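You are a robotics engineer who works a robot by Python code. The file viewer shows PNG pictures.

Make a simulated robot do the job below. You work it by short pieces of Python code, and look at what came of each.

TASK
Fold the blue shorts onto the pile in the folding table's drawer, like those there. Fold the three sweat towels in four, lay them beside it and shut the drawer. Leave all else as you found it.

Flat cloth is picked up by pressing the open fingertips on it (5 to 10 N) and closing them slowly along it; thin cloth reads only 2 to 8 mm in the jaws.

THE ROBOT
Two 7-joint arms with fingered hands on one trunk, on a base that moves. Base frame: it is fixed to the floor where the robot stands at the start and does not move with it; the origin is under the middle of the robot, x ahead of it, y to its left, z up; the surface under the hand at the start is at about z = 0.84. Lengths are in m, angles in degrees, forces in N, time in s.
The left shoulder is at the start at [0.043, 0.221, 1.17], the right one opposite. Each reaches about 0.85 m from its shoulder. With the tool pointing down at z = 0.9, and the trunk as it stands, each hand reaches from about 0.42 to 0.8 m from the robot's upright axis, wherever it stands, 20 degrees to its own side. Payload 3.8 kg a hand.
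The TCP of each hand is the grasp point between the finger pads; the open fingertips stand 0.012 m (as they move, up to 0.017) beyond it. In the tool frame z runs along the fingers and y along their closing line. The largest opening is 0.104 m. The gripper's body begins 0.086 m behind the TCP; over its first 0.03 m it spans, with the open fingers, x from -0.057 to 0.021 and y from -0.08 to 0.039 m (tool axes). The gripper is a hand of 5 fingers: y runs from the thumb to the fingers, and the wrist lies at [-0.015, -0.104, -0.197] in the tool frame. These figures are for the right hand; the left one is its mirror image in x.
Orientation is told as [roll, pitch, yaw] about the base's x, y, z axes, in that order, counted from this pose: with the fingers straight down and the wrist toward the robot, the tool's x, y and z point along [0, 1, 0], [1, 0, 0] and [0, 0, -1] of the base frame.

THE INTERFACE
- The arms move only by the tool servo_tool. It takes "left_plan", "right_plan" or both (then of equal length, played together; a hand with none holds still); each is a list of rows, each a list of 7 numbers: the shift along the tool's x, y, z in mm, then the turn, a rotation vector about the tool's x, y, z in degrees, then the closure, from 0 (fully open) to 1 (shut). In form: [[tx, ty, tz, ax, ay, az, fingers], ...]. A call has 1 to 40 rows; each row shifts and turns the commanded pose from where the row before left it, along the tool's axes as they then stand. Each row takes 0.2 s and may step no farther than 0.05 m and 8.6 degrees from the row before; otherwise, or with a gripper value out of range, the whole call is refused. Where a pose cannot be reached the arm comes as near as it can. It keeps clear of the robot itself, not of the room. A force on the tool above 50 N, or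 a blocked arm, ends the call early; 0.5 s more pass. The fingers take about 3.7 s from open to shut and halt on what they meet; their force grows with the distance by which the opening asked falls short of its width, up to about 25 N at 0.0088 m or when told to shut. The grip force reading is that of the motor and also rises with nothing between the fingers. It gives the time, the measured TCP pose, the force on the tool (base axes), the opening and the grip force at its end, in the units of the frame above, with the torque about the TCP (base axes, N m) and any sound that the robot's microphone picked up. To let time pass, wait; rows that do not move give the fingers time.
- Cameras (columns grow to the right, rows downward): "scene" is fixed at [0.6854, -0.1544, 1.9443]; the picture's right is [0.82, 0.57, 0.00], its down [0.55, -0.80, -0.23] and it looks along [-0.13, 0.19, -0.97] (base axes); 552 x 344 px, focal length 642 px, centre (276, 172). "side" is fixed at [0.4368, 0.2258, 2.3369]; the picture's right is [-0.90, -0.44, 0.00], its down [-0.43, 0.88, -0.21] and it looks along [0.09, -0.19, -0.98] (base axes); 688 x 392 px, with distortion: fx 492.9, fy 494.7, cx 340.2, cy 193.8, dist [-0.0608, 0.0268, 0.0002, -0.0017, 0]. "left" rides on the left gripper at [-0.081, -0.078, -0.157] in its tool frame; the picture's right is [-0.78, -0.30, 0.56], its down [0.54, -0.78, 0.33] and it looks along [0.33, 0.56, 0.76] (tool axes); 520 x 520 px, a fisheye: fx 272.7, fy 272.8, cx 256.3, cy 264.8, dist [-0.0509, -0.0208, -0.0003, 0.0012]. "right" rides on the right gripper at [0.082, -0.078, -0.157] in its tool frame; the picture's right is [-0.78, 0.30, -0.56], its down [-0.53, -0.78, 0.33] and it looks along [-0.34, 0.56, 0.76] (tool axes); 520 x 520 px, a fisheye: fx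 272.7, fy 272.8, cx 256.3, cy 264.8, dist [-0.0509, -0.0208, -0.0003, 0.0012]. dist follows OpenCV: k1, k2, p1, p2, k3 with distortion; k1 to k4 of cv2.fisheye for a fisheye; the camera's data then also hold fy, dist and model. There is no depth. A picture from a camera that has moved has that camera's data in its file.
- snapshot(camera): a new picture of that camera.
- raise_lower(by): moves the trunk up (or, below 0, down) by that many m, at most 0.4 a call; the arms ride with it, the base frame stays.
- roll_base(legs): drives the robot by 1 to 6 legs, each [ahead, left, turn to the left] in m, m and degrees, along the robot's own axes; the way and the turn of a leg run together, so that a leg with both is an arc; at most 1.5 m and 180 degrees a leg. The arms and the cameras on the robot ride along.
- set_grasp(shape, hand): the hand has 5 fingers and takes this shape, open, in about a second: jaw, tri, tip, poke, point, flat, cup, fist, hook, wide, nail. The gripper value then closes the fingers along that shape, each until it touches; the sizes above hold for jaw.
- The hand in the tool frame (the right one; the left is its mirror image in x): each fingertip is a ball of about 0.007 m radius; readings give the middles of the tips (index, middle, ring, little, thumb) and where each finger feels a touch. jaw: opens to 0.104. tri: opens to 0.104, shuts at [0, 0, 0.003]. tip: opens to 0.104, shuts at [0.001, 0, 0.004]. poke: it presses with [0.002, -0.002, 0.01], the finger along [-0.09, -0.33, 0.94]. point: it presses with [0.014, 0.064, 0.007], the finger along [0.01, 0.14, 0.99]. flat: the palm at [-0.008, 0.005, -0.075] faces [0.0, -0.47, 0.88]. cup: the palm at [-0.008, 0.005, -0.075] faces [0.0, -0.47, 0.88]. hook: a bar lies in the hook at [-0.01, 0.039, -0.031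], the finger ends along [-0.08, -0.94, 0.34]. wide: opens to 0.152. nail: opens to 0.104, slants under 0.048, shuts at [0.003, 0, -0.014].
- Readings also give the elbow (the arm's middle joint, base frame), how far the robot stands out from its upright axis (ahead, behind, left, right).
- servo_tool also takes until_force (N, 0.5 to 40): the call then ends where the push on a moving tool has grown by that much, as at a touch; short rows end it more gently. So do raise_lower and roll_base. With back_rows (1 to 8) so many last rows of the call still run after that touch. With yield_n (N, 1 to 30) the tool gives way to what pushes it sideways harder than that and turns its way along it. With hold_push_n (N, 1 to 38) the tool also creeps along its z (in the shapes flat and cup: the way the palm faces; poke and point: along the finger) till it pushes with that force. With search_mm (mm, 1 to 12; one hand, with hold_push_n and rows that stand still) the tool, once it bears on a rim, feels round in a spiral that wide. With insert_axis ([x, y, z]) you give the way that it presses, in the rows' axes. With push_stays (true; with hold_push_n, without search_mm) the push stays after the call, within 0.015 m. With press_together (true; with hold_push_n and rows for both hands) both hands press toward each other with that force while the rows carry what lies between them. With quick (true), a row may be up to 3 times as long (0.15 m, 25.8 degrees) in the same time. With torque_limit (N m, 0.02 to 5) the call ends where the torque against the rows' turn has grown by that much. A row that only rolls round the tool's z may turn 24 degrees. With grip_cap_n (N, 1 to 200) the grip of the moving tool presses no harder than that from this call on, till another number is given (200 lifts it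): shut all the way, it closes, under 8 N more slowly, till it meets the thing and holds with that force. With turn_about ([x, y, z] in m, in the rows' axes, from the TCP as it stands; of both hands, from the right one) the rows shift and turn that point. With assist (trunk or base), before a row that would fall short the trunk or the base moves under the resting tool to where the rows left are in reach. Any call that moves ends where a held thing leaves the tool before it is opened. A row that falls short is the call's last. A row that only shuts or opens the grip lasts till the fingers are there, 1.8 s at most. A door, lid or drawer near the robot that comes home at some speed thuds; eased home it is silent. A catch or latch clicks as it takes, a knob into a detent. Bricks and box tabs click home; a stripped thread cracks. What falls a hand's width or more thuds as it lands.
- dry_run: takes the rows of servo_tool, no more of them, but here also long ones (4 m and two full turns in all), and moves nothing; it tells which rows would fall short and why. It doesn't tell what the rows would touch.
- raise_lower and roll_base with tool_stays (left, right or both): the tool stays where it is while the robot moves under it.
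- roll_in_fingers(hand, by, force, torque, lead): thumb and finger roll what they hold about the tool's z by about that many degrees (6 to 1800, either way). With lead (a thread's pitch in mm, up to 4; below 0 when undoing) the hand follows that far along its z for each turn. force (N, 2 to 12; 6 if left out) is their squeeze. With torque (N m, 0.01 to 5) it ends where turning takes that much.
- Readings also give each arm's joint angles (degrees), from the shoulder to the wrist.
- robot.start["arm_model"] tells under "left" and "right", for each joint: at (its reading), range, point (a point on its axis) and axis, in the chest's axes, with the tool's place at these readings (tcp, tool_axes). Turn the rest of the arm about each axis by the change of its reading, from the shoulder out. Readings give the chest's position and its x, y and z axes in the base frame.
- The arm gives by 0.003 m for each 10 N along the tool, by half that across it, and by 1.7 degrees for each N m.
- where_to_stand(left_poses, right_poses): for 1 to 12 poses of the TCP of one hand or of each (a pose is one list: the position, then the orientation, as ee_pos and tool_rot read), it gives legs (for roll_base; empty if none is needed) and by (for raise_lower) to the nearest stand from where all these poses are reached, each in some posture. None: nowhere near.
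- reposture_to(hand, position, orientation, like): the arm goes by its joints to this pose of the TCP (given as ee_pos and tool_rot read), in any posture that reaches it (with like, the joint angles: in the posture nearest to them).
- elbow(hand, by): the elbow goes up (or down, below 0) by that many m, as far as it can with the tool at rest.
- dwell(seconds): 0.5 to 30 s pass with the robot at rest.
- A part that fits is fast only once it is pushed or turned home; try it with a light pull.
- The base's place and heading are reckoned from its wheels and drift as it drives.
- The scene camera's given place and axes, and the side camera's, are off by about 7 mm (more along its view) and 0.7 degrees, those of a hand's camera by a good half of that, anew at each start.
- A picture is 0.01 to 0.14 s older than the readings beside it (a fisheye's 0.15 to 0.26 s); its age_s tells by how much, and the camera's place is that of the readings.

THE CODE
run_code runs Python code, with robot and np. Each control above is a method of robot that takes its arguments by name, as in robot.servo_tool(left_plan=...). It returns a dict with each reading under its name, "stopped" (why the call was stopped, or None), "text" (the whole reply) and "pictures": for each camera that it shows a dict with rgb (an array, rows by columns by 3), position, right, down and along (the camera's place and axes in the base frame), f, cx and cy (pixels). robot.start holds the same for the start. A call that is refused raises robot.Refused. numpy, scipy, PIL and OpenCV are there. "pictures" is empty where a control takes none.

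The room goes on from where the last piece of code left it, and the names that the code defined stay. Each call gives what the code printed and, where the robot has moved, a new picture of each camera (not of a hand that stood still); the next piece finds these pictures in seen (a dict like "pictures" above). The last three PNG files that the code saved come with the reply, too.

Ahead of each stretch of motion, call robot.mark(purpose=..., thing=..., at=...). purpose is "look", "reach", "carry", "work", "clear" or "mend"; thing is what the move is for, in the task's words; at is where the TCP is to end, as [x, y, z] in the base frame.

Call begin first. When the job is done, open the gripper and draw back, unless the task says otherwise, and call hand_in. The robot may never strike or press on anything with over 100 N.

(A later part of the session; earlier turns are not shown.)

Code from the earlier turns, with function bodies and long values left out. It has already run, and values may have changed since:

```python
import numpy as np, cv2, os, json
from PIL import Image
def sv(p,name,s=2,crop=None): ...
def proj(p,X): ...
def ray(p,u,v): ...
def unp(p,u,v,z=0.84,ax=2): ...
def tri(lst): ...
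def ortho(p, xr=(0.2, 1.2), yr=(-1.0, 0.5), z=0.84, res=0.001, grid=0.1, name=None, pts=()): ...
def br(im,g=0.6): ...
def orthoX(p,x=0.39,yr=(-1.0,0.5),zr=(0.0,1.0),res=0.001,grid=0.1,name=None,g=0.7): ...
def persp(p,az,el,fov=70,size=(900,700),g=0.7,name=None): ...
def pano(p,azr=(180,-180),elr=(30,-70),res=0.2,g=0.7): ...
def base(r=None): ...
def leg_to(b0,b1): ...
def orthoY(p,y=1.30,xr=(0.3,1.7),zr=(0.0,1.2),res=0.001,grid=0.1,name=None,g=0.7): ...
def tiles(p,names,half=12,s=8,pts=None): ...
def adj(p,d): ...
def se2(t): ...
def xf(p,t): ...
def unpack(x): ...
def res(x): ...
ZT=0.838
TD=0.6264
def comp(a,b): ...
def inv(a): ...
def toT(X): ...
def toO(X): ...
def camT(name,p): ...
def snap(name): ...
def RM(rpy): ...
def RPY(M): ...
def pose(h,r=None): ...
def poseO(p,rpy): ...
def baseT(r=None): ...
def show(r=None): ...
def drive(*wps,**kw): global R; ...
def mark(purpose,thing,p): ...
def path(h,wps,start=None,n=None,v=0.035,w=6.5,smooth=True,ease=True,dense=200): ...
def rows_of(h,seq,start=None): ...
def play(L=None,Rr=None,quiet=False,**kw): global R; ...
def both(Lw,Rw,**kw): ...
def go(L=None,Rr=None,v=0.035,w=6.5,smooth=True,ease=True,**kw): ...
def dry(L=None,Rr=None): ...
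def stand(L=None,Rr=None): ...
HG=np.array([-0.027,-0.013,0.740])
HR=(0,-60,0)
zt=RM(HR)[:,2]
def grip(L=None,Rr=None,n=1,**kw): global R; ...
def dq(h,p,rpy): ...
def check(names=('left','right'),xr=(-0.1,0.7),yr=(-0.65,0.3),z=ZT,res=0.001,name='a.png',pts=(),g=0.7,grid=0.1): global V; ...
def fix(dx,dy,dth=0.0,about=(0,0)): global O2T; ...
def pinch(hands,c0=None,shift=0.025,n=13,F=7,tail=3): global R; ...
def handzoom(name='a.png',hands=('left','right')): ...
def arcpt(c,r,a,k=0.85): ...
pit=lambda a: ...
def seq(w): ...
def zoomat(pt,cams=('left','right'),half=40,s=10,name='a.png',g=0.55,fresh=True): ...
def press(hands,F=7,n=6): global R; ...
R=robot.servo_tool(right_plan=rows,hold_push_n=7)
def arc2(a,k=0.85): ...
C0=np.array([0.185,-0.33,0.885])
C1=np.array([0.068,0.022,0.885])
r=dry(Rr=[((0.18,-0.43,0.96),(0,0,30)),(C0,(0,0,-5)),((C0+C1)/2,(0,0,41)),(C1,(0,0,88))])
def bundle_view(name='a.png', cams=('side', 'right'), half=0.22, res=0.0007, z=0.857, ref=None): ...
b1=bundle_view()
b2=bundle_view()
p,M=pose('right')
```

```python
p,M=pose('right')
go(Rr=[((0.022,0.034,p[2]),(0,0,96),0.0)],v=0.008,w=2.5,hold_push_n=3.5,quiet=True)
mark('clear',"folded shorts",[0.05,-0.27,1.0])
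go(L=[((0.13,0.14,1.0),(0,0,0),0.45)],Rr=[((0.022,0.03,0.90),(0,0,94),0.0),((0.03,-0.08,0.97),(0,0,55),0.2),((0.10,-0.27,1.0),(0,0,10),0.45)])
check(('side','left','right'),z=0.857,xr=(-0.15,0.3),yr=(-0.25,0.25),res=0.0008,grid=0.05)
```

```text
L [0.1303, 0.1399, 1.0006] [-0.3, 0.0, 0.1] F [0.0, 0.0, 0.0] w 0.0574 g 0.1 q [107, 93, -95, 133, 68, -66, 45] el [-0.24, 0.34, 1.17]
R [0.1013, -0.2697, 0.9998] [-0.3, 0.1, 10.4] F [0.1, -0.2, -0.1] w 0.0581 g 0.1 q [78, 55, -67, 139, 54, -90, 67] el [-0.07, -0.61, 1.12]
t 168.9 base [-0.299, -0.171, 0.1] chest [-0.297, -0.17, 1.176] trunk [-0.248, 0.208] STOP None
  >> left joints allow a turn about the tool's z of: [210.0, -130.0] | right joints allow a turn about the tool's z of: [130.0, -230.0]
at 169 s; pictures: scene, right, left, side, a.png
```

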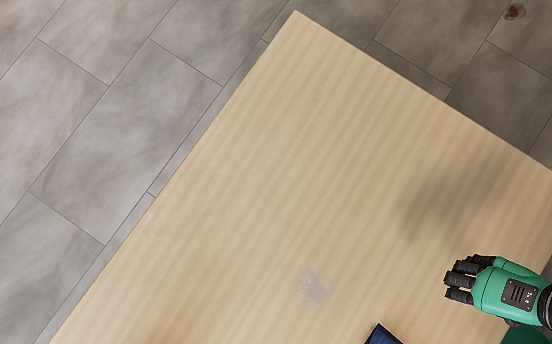

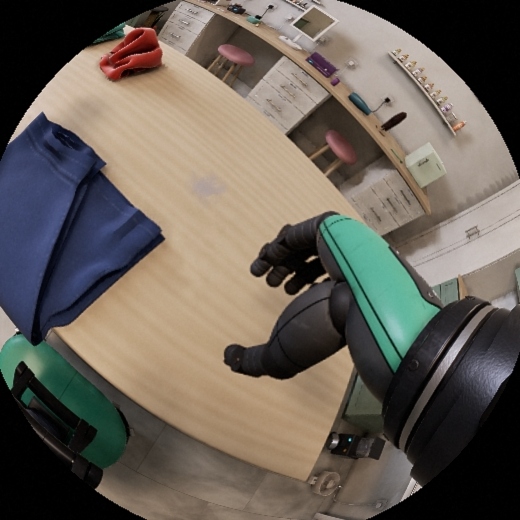

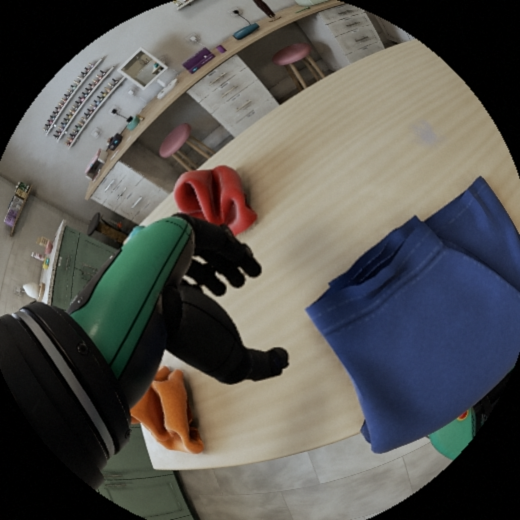

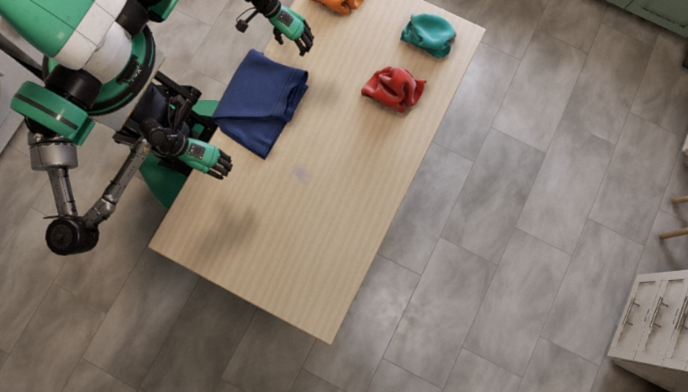

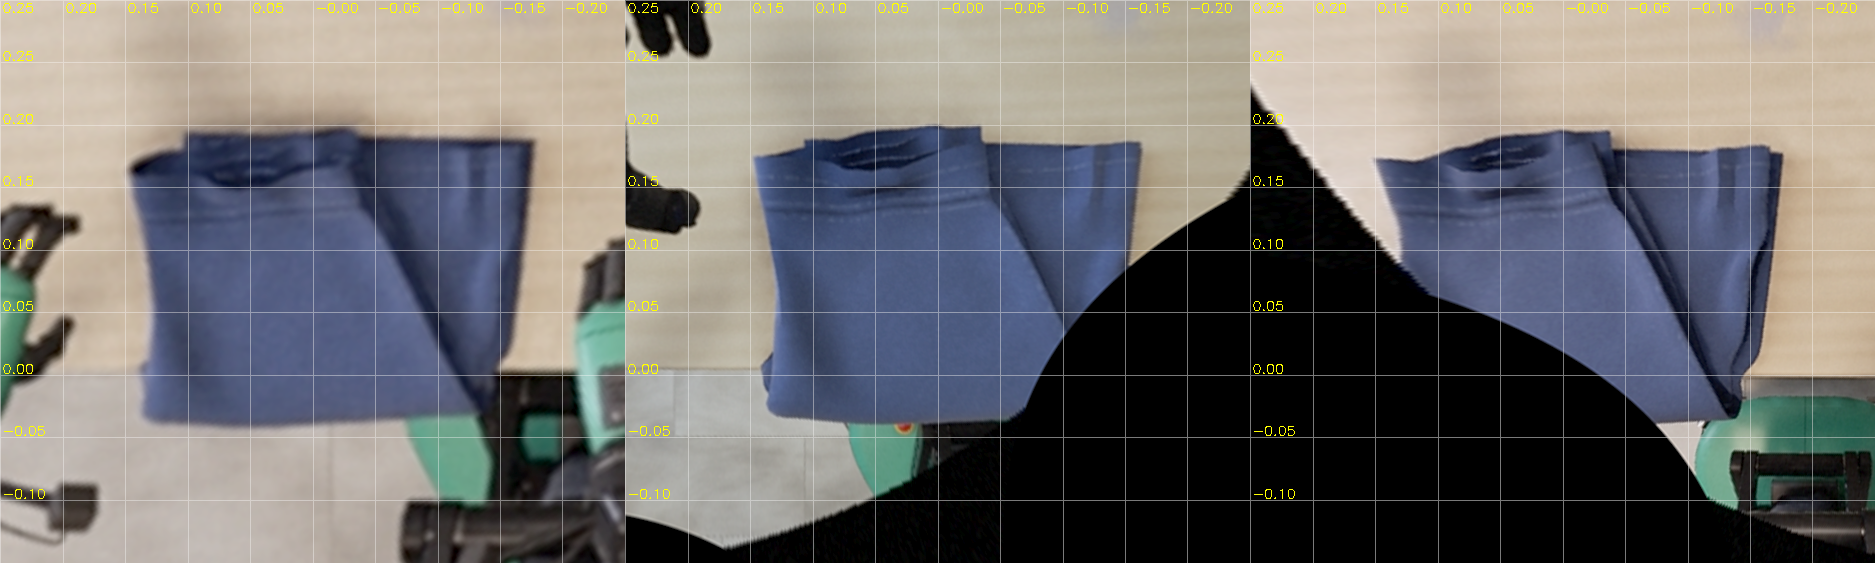

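```python
mark('reach',"drawer's handle",HG)
drive((-0.68,-0.20,0))
def handle_view(name='a.png',x0=0.0):
    l,r=snap('left'),snap('right')
    ims=[ortho(c,xr=(x0-0.12,x0+0.08),yr=(-0.15,0.15),z=0.742,res=0.0004,grid=0.05,pts=[(x0-0.031,0.067),(x0-0.031,-0.063)]) for c in (l,r)]
    Image.fromarray(br(np.hstack(ims))).save(name)
handle_view(); check(z=ZT,xr=(-0.1,0.7),yr=(-0.65,0.65),res=0.0014,name='b.png',pts=[(0,-0.5734),(TD,-0.5734),(0,0.5734),(TD,0.5734)])
```

```text
L [-0.2508, 0.109, 1.0003] [-0.1, 0.0, 0.1] F [0.0, -0.3, 0.1] w 0.0574 g 0.1 q [107, 93, -95, 133, 68, -66, 45] el [-0.62, 0.31, 1.17]
R [-0.28, -0.3006, 0.9994] [-0.4, 0.1, 10.4] F [0.0, -0.4, -0.2] w 0.0581 g 0.0 q [78, 54, -67, 139, 54, -90, 67] el [-0.45, -0.64, 1.12]
t 172.0 base [-0.684, -0.202, -0.2] chest [-0.679, -0.202, 1.176] trunk [-0.248, 0.208] STOP None
at 172 s; pictures: scene, right, left, side, a.png, b.png
```

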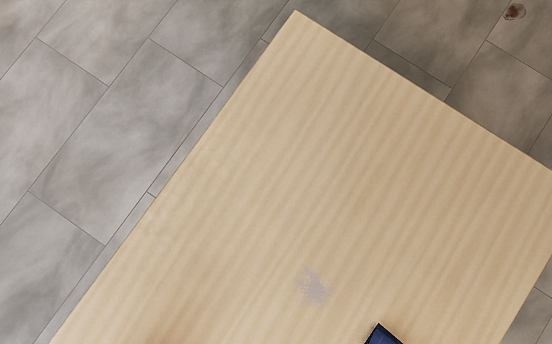

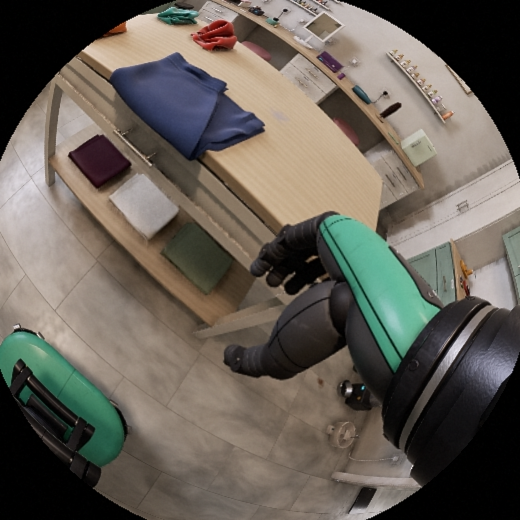

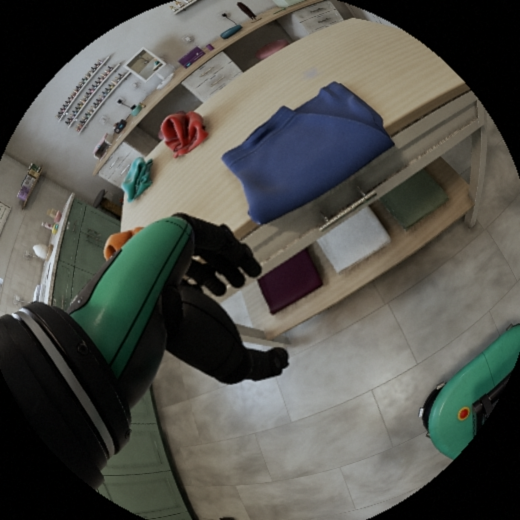

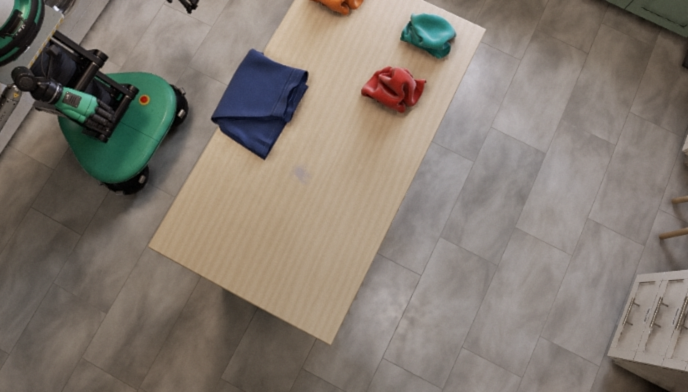

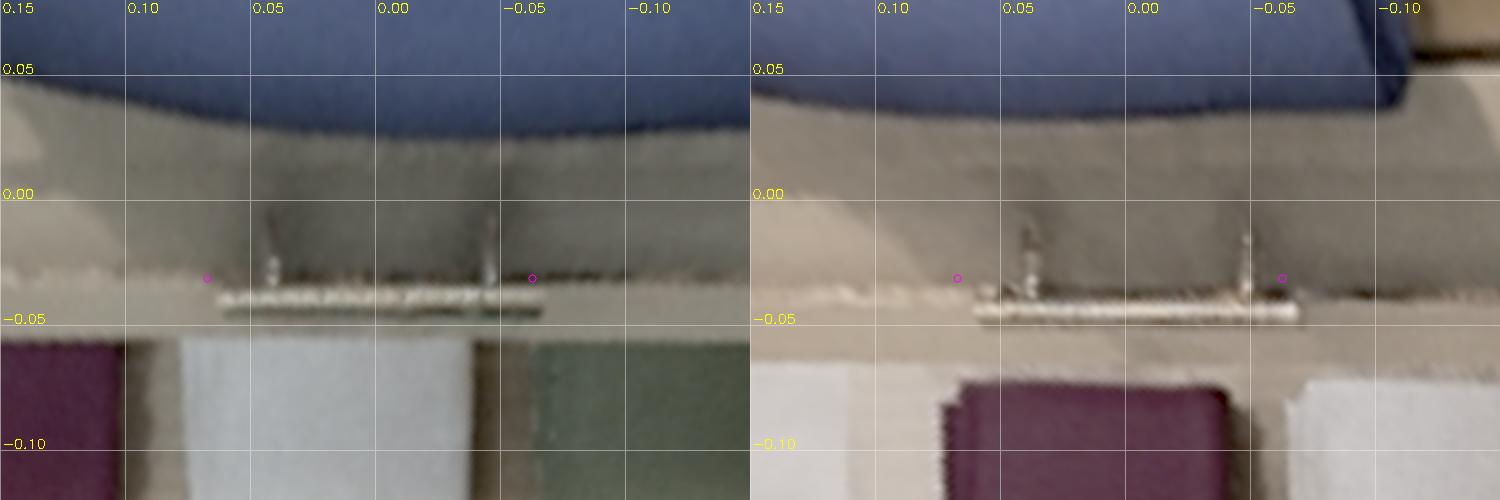

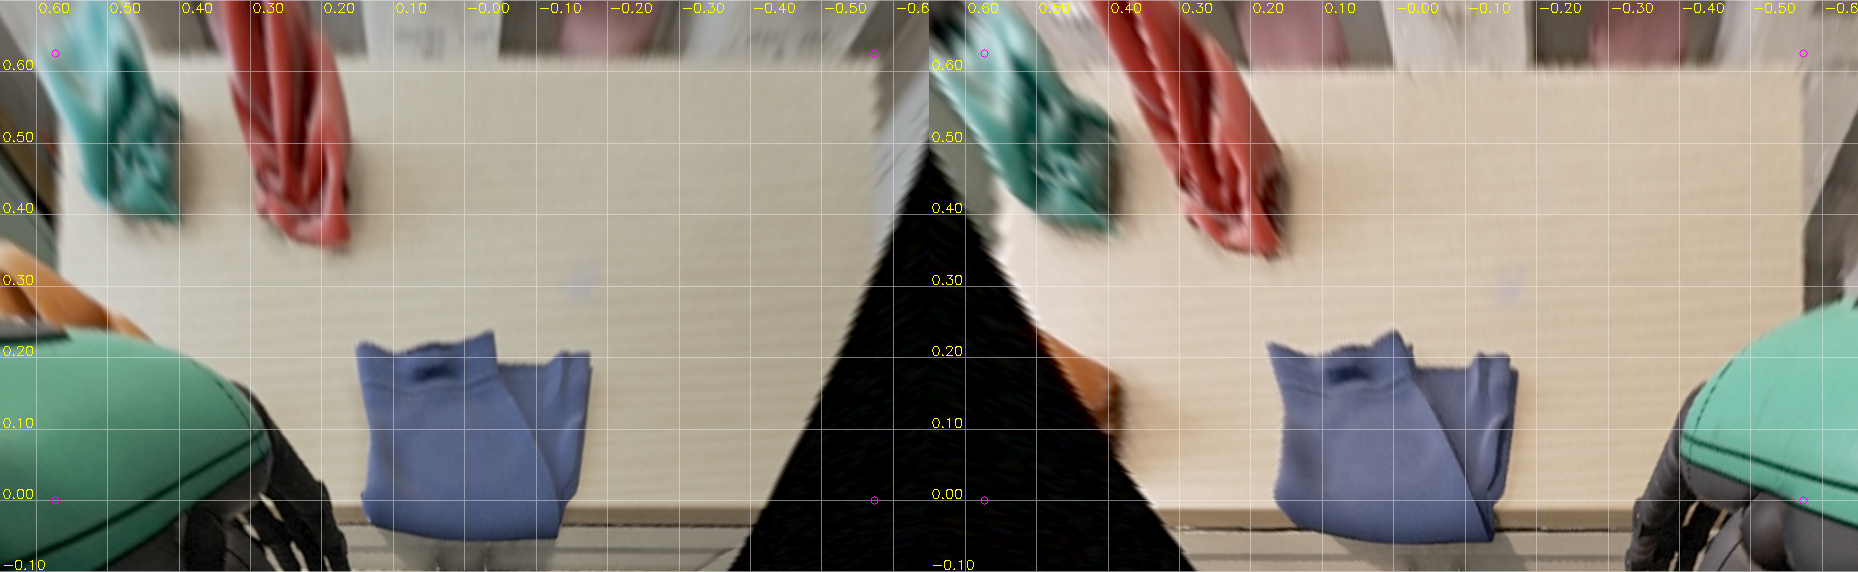

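```python
fix(0.0115,0.005)
HG=np.array([-0.029,-0.013,0.740])
def take_handle():
    mark('reach',"drawer's handle",HG)
    go(L=[((-0.19,0.01,0.85),(0,-45,0),0.52),(HG-0.07*zt+[0,0,-0.005],HR,0.6),(HG-0.018*zt,HR,0.6)],quiet=True)
    go(L=[(HG,HR,0.6)],v=0.007,ease=False,until_force=5)
    grip(L=1.0,n=1)
take_handle()
if R['left_gripper_force']>10 and 'left_touch' in R['text']:
    p,M=pose('left'); H0=p.copy()
    mark('work',"drawer",p+[-0.30,0,0])
    go(L=[(p+[-0.275,0,0],None,1.0)],v=0.022,yield_n=8,quiet=True)
    go(L=[(p+[-0.305,0,0],None,1.0)],v=0.006,ease=False,until_force=7)
```

```text
L [-0.029, -0.0133, 0.7402] [0.3, -59.5, -0.3] F [-0.2, 0.1, -0.1] w 0.0422 g 0.0 q [62, 28, -115, 61, -53, -70, 149] el [-0.41, 0.14, 1.0]
R [-0.2688, -0.2958, 0.9996] [-0.4, 0.1, 10.4] F [0.1, -0.2, -0.3] w 0.0581 g 0.0 q [78, 54, -67, 139, 54, -90, 67] el [-0.44, -0.64, 1.12]
t 176.4 base [-0.672, -0.197, -0.2] chest [-0.667, -0.197, 1.176] trunk [-0.248, 0.208] STOP None
  >> left joints allow a turn about the tool's z of: [130.0, -180.0]
L [-0.0285, -0.0121, 0.7405] [0.5, -59.6, -0.5] F [2.2, 1.2, 0.5] w 0.0053 g 24.8 q [62, 28, -115, 61, -53, -70, 149] el [-0.41, 0.14, 1.0]
R [-0.2686, -0.2954, 0.9995] [-0.4, 0.1, 10.4] F [-0.1, 0.1, -0.2] w 0.0581 g 0.0 q [78, 54, -67, 139, 54, -90, 67] el [-0.44, -0.64, 1.12]
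t 178.7 base [-0.672, -0.197, -0.2] chest [-0.667, -0.196, 1.176] trunk [-0.248, 0.208] STOP None
  >> left_mean force: [-0.43, -0.13, 0.47] | left_touch: [[-0.0074, 0.0037, 0.0036], [0.0111, 0.0038, 0.0036], [0.0268, 0.0032, 0.0006], -, [-0.0018, -0.0073, 0.0025]] | right_mean force: [0.05, -0.07, -0.39] | left joints allow a turn about the tool's z of: [130.0, -180.0]
L [-0.2699, -0.0109, 0.7397] [0.7, -59.7, -0.3] F [5.1, 4.9, 3.2] w 0.0049 g 25.1 q [47, 47, -118, 100, -68, -96, 133] el [-0.5, 0.22, 1.0]
R [-0.2686, -0.2953, 0.9996] [-0.4, 0.1, 10.4] F [-0.0, 0.1, -0.3] w 0.0581 g 0.0 q [78, 54, -67, 139, 54, -90, 67] el [-0.44, -0.64, 1.12]
t 182.7 base [-0.672, -0.197, -0.2] chest [-0.667, -0.196, 1.176] trunk [-0.248, 0.208] STOP None
  >> left_touch: [[-0.0094, 0.0052, 0.0029], [0.0109, 0.0055, 0.0033], [0.0271, 0.0052, 0.0013], -, [-0.0001, -0.0075, 0.0015]] | left hand out of reach, approached as far as the arm can: row 1 (row 1: the arm would meet the robot's body; short by 0.005 m and 0.0 degrees) | left joints allow a turn about the tool's z of: [120.0, 0.0]
at 183 s; pictures: scene, left, side
```

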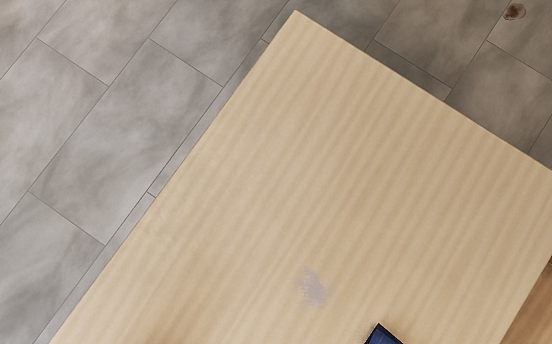

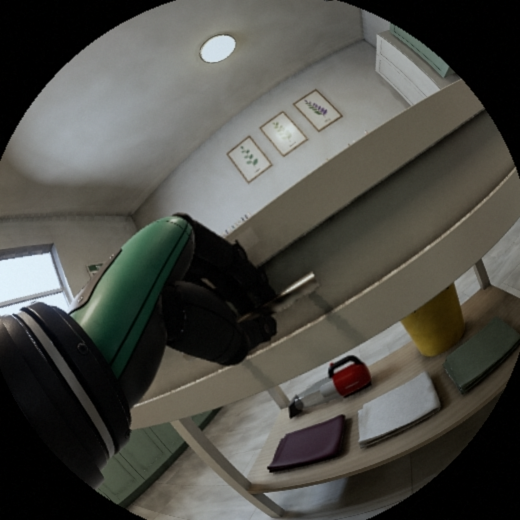

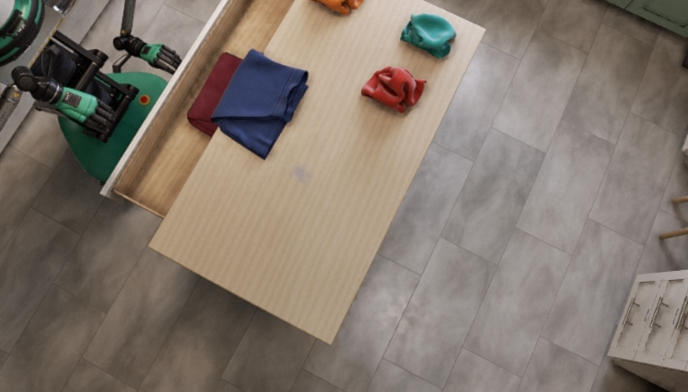

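```python
R=robot.roll_base(legs=[[-0.06,0,0]],until_force=8); show()
print('out',H0[0]-pose('left')[0][0])
```

```text
L [-0.3299, -0.0106, 0.7398] [0.7, -59.7, -0.3] F [8.1, 4.9, 1.9] w 0.0049 g 25.2 q [47, 47, -118, 100, -68, -96, 133] el [-0.56, 0.22, 1.0]
R [-0.3297, -0.2949, 0.9992] [-0.4, 0.2, 10.4] F [0.0, -0.1, -0.2] w 0.0581 g 0.0 q [78, 54, -67, 139, 54, -90, 67] el [-0.5, -0.64, 1.12]
t 184.7 base [-0.733, -0.197, -0.2] chest [-0.728, -0.196, 1.176] trunk [-0.248, 0.209] STOP None
  >> left_touch: [[-0.009, 0.0049, 0.0045], [0.0114, 0.0055, 0.0031], [0.027, 0.0051, 0.0014], -, [0.0003, -0.0066, 0.0022]]
out 0.3014808587553195
at 185 s; pictures: scene, right, left, side
```

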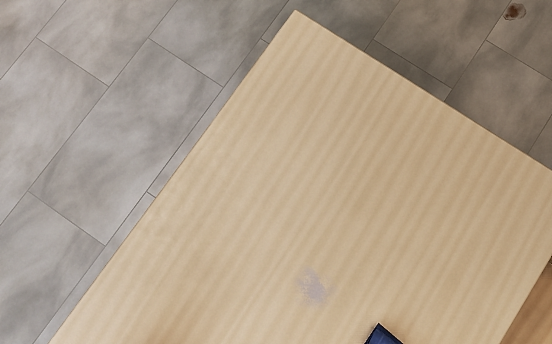

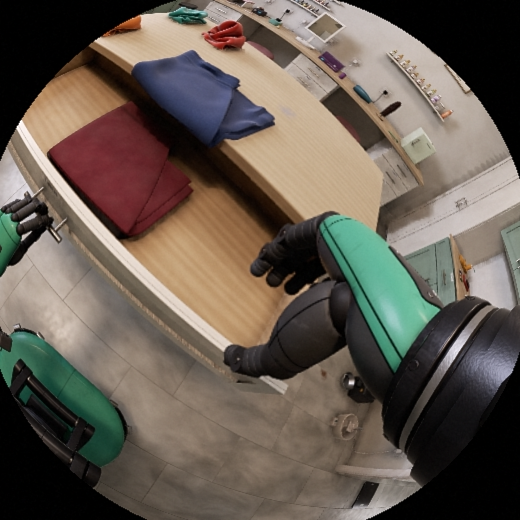

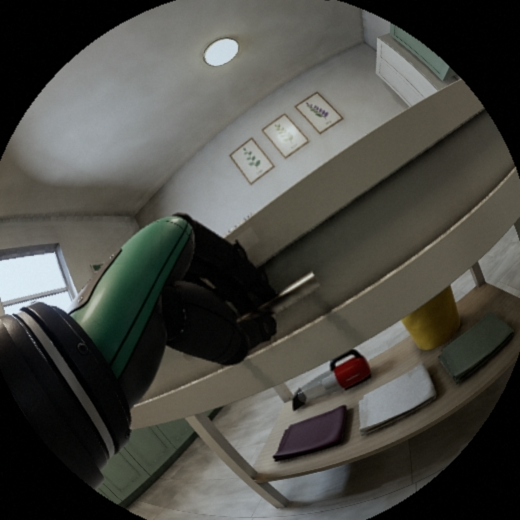

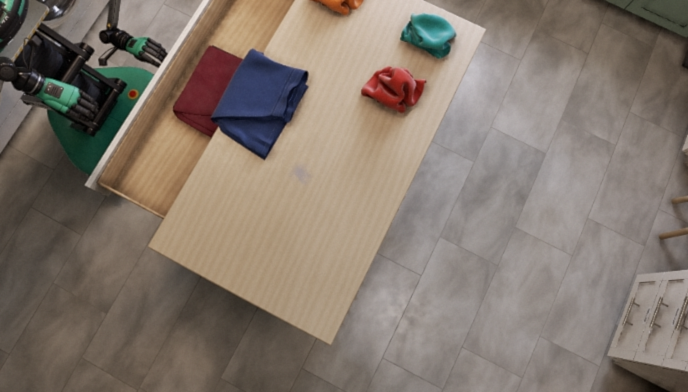

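```python
p,M=pose('left')
dry(L=[(p+[-0.012,0.003,0.006],HR,0.65),(p+[-0.03,0.008,0.016],HR,0.65),(p+[-0.045,0.04,0.05],(0,-50,-8),0.65),(p+[-0.04,0.08,0.12],(0,-35,-12),0.65),(p+[0.03,0.10,0.2],(0,-30,-15),0.65)])
dry(L=[(p+[-0.012,0.003,0.007],(0,-57,-4),0.65),(p+[-0.03,0.012,0.02],(0,-52,-10),0.65),(p+[-0.045,0.04,0.06],(0,-42,-15),0.65),(p+[-0.04,0.08,0.12],(0,-30,-18),0.65),(p+[0.03,0.10,0.2],(0,-30,-20),0.65)])
```

```text
every row is in reach
left fingertips at the last pose, as now bent (base frame): [[1.316, -0.317, 0.941], [1.309, -0.336, 0.942], [1.306, -0.352, 0.945], [1.311, -0.37, 0.953], [1.331, -0.332, 0.933]]
every row is in reach
left fingertips at the last pose, as now bent (base frame): [[1.317, -0.317, 0.941], [1.308, -0.335, 0.942], [1.304, -0.351, 0.945], [1.308, -0.369, 0.953], [1.331, -0.333, 0.933]]
at 185 s; pictures: scene, side
```

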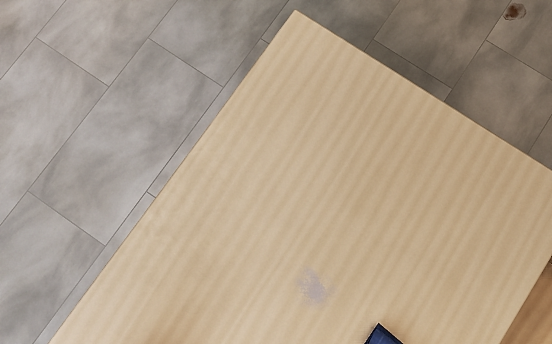

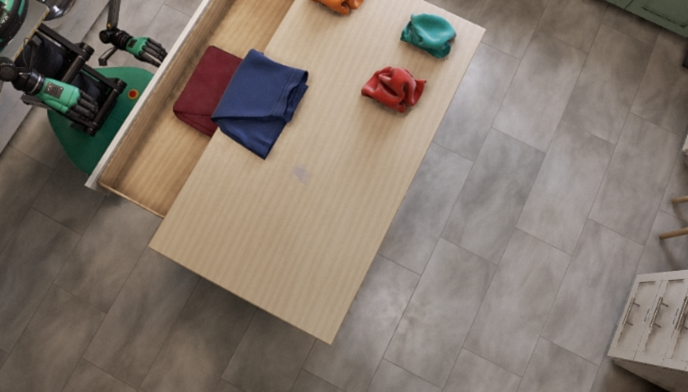

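```python
def leave_handle(end):
    p,M=pose('left'); mark('clear',"drawer's handle",end[0])
    grip(L=0.66)
    go(L=[(p+[-0.012,0.002,0.006],HR,0.66),(p+[-0.032,0.006,0.017],HR,0.66),(p+[-0.045,0.02,0.06],(0,-48,-8),0.62),(p+[-0.03,0.02,0.14],(0,-35,-14),0.55),end],quiet=True)
leave_handle(((-0.28,-0.02,0.97),(0,-30,-20),0.45))
mark('reach',"folded shorts",[-0.02,0.095,0.85])
drive((-0.64,0.0,0))
handle_view('a.png',x0=-0.3015)
check(z=0.855,xr=(-0.35,0.3),yr=(-0.3,0.3),res=0.0008,name='b.png',grid=0.05)
```

```text
L [-0.3296, -0.0106, 0.7399] [0.7, -59.7, -0.3] F [-0.1, -0.3, -0.3] w 0.035 g 0.0 q [47, 47, -118, 100, -68, -96, 133] el [-0.56, 0.22, 1.0]
R [-0.331, -0.2954, 0.9998] [-0.4, 0.1, 10.4] F [0.0, 0.0, -0.1] w 0.0581 g 0.1 q [78, 54, -67, 139, 54, -90, 67] el [-0.5, -0.64, 1.12]
t 187.1 base [-0.733, -0.197, -0.2] chest [-0.73, -0.196, 1.176] trunk [-0.248, 0.209] STOP None
  >> left_mean force: [-0.07, 0.14, 0.18] | right_mean force: [0.01, 0.07, -0.26] | left joints allow a turn about the tool's z of: [120.0, 0.0]
L [-0.2692, 0.2099, 0.8675] [-0.2, -36.9, -13.2] F [0.2, 0.1, -0.1] w 0.046 g 0.1 q [62, 90, -113, 144, -54, -52, 116] el [-0.58, 0.52, 1.15]
R [-0.2367, -0.0951, 0.9994] [-0.5, 0.1, 10.3] F [-0.1, 0.3, -0.3] w 0.0581 g 0.1 q [78, 54, -67, 139, 54, -90, 67] el [-0.41, -0.44, 1.12]
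t 191.0 base [-0.64, 0.005, -0.1] chest [-0.635, 0.005, 1.176] trunk [-0.248, 0.209] STOP None
at 191 s; pictures: scene, right, left, side, a.png, b.png
```

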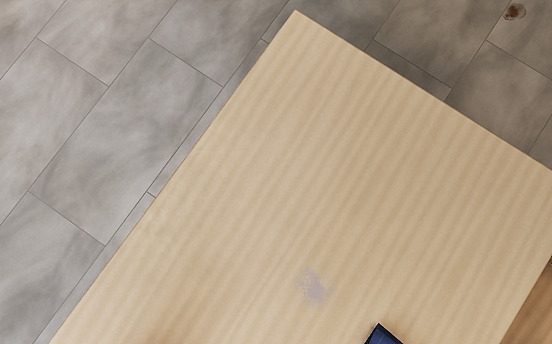

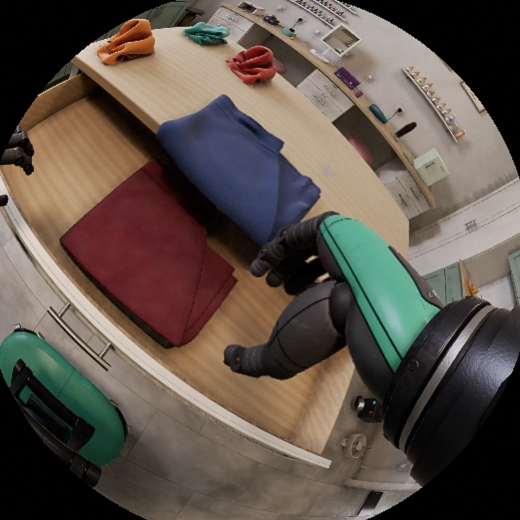

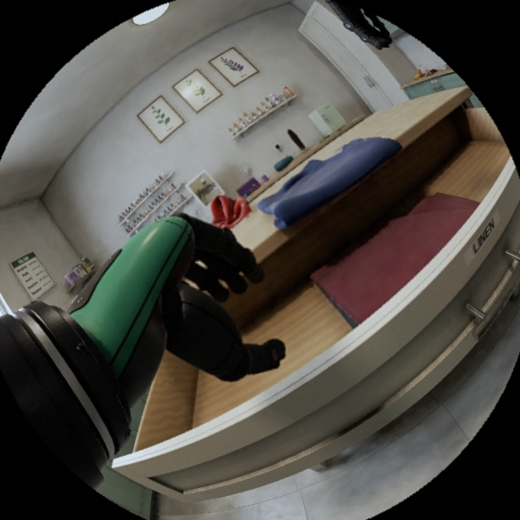

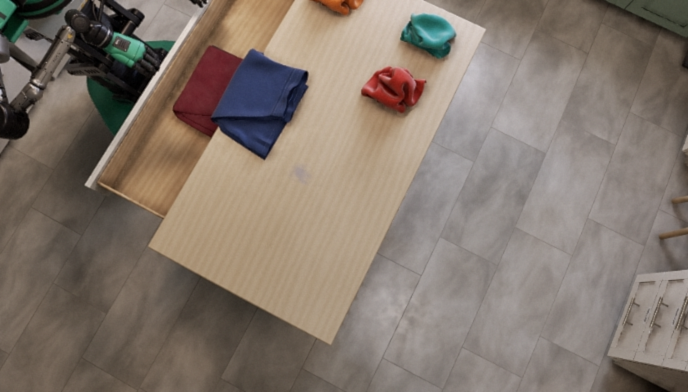

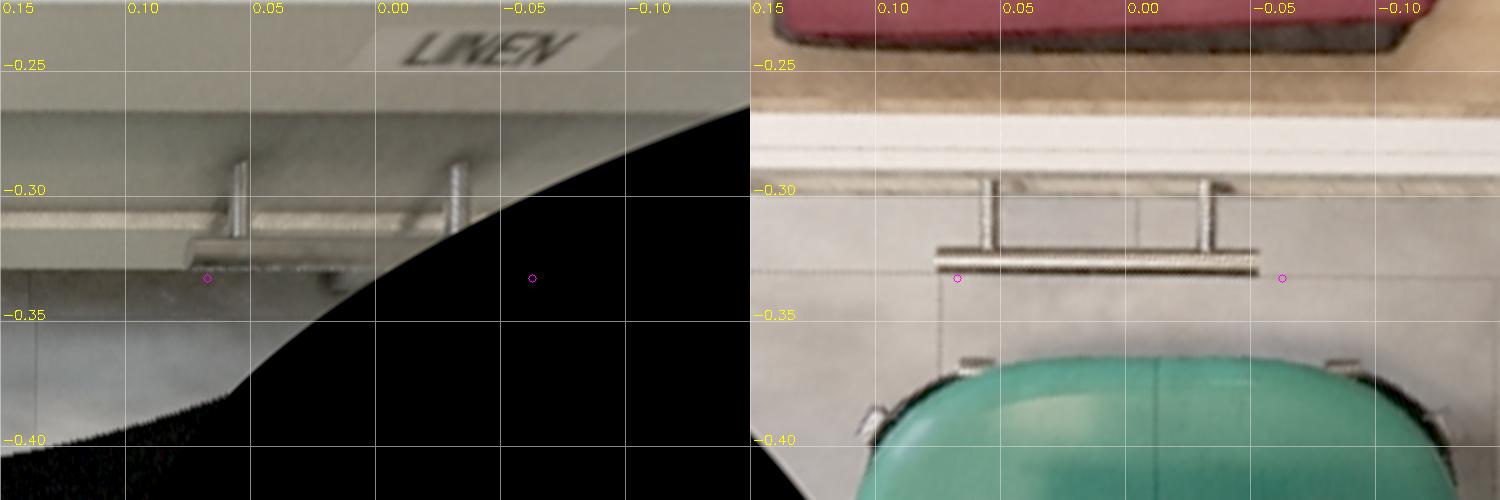

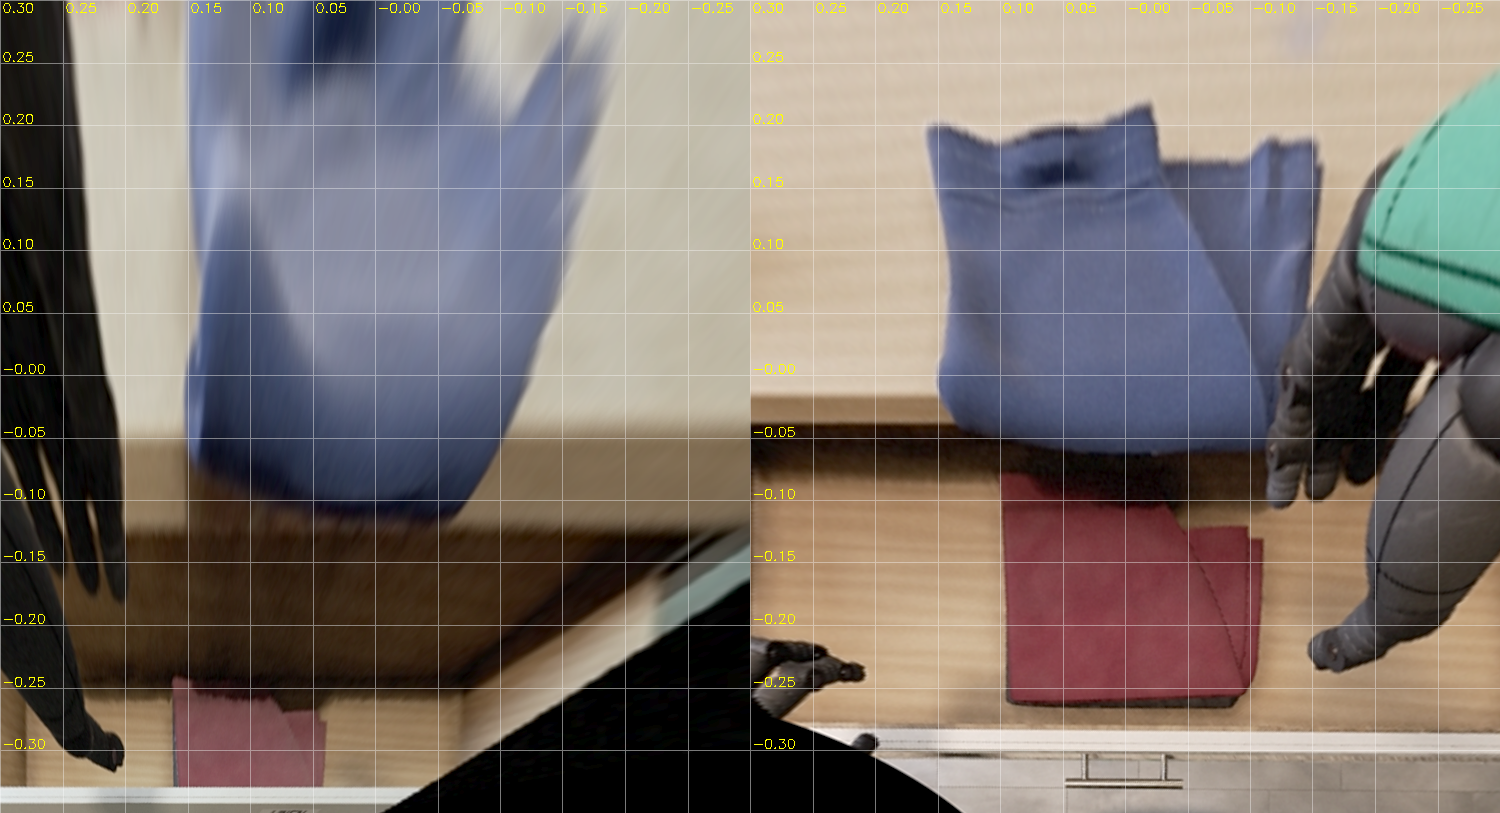

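```python
fix(-0.007,-0.009)
_play=play
class Short(Exception): pass
def play(L=None,Rr=None,quiet=False,test=True,**kw):
    if test:
        pl={}
        if L: pl['left_plan']=rows_of('left',L)
        if Rr: pl['right_plan']=rows_of('right',Rr)
        n=max(len(x) for x in pl.values())
        for k in pl: pl[k]+= [[0,0,0,0,0,0,pl[k][-1][6]]]*(n-len(pl[k]))
        if n>40:
            st=int(np.ceil(n/38)); pl={}
            for h,s in (('left',L),('right',Rr)):
                if s: s=s+s[-1:]*(n-len(s)); pl[h+'_plan']=rows_of(h,s[st-1::st]+s[-1:])
        t=robot.dry_run(**pl)['text']
        if 'fall short' in t: raise Short(t[:900])
    r=_play(L,Rr,quiet=quiet,**kw)
    if quiet and 'out of reach' in r['text']: show(r); raise Short('fell short')
    return r
GL=np.array([-0.019,0.095,0.845]); GR=np.array([-0.019,-0.085,0.842]); RL=(0,-55,-20); RR=(0,-55,20)
zl=RM(RL)[:,2]; zr=RM(RR)[:,2]
go(L=[((-0.18,0.165,0.925),(0,-45,-18),0.42),(GL-0.075*zl-[0,0,0.004],RL,0.38),(GL-0.03*zl-[0,0,0.004],RL,0.38)],Rr=[((-0.16,-0.125,0.95),(0,-30,16),0.42),(GR-0.075*zr-[0,0,0.004],RR,0.38),(GR-0.03*zr-[0,0,0.004],RR,0.38)],quiet=True)
go(L=[(GL,RL,0.38)],Rr=[(GR,RR,0.38)],v=0.01,ease=False)
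handzoom('a.png')
```

```text
L [-0.0182, 0.0953, 0.8441] [0.1, -55.2, -20.2] F [0.0, -0.2, -0.1] w 0.0623 g 0.1 q [66, 43, -100, 88, -64, -46, 138] el [-0.41, 0.39, 1.05]
R [-0.0187, -0.0844, 0.8416] [0.3, -55.0, 19.7] F [-2.4, 0.4, 0.8] w 0.0654 g 0.2 q [45, 39, -72, 87, -71, -34, 126] el [-0.44, -0.39, 0.98]
t 195.7 base [-0.648, -0.005, -0.1] chest [-0.643, -0.006, 1.176] trunk [-0.248, 0.209] STOP None
  >> left joints allow a turn about the tool's z of: [110.0, -200.0] | right joints allow a turn about the tool's z of: [190.0, -120.0]
at 196 s; pictures: scene, right, left, side, a.png
```

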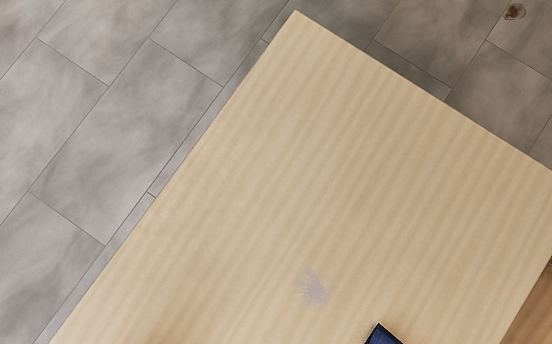

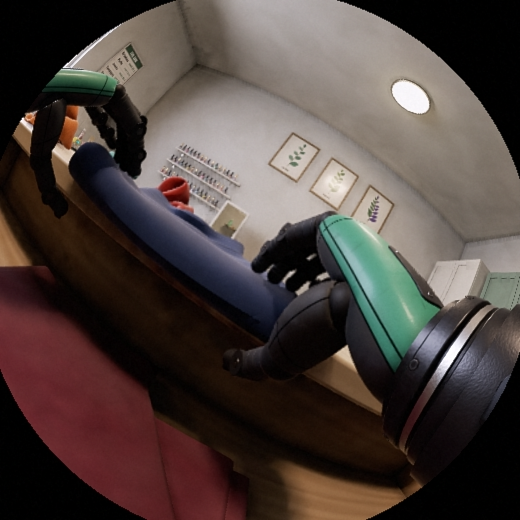

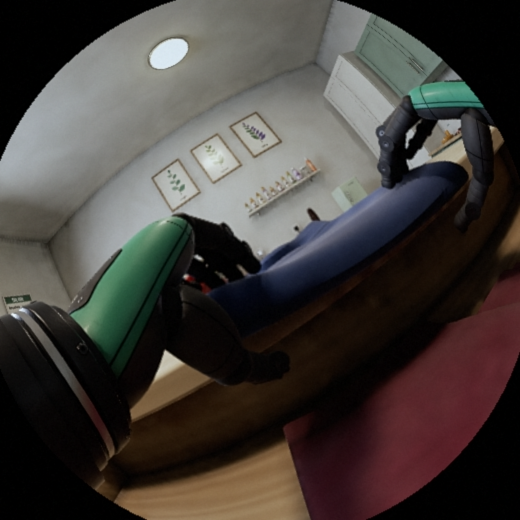

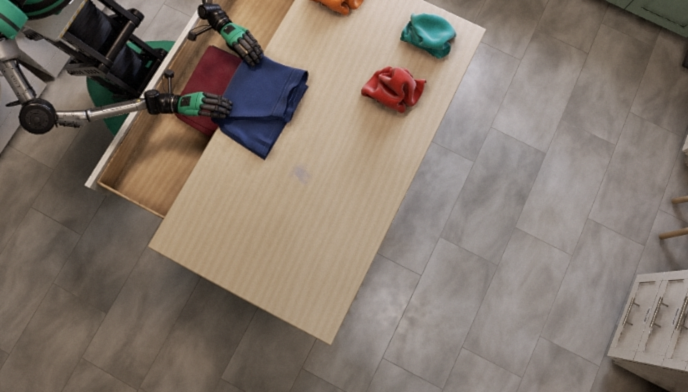

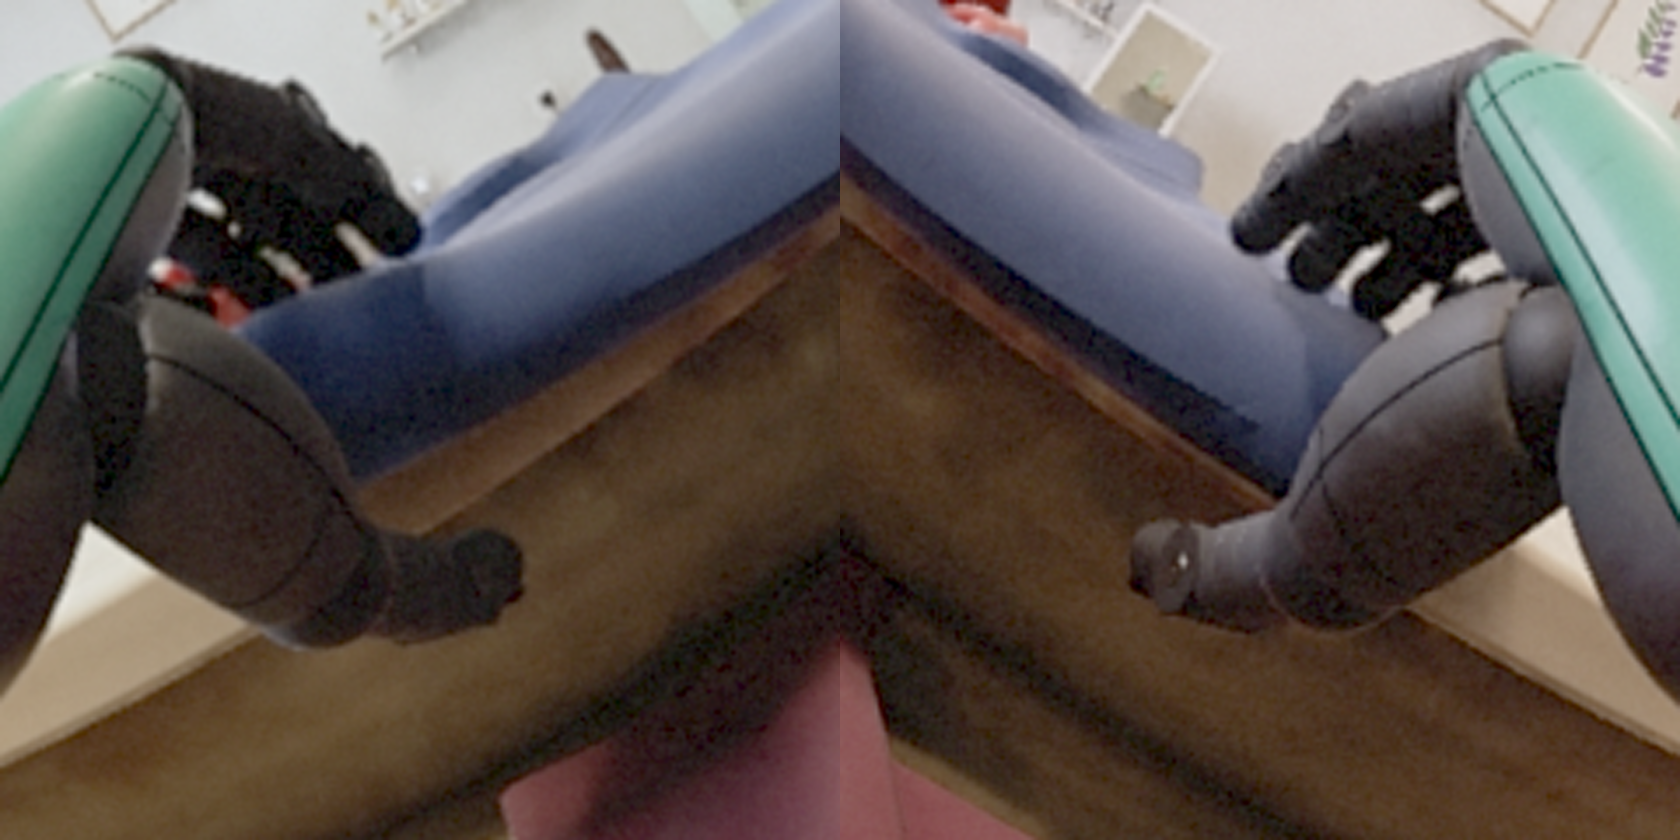

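```python
mark('carry',"folded shorts",[-0.205,-0.085,0.765])
n=12
wl=[(GL+np.array([0.001,0,0.014])*min(1,i/9),RL,0.38+0.62*i/n) for i in range(1,n+1)]
wr=[(GR+np.array([0.001,0,0.014])*min(1,i/9),RR,0.38+0.62*i/n) for i in range(1,n+1)]
play(seq(wl+wl[-1:]*2),seq(wr+wr[-1:]*2))
handzoom('a.png')
```

```text
L [-0.0183, 0.0951, 0.8589] [-0.1, -54.5, -20.1] F [0.3, -0.8, 0.8] w 0.0099 g 25.3 q [67, 45, -99, 91, -61, -44, 135] el [-0.41, 0.4, 1.05]
R [-0.0178, -0.0848, 0.8586] [-0.6, -55.5, 20.5] F [-0.9, 0.3, 4.8] w 0.0049 g 25.1 q [45, 40, -71, 90, -68, -33, 123] el [-0.44, -0.39, 0.99]
t 199.2 base [-0.648, -0.005, -0.1] chest [-0.643, -0.006, 1.176] trunk [-0.248, 0.209] STOP None
  >> left_mean force: [-0.59, 0.46, 0.58] | right_mean force: [1.03, -0.73, 4.04] | left joints allow a turn about the tool's z of: [110.0, -200.0] | right joints allow a turn about the tool's z of: [190.0, -110.0]
at 199 s; pictures: scene, right, left, side, a.png
```

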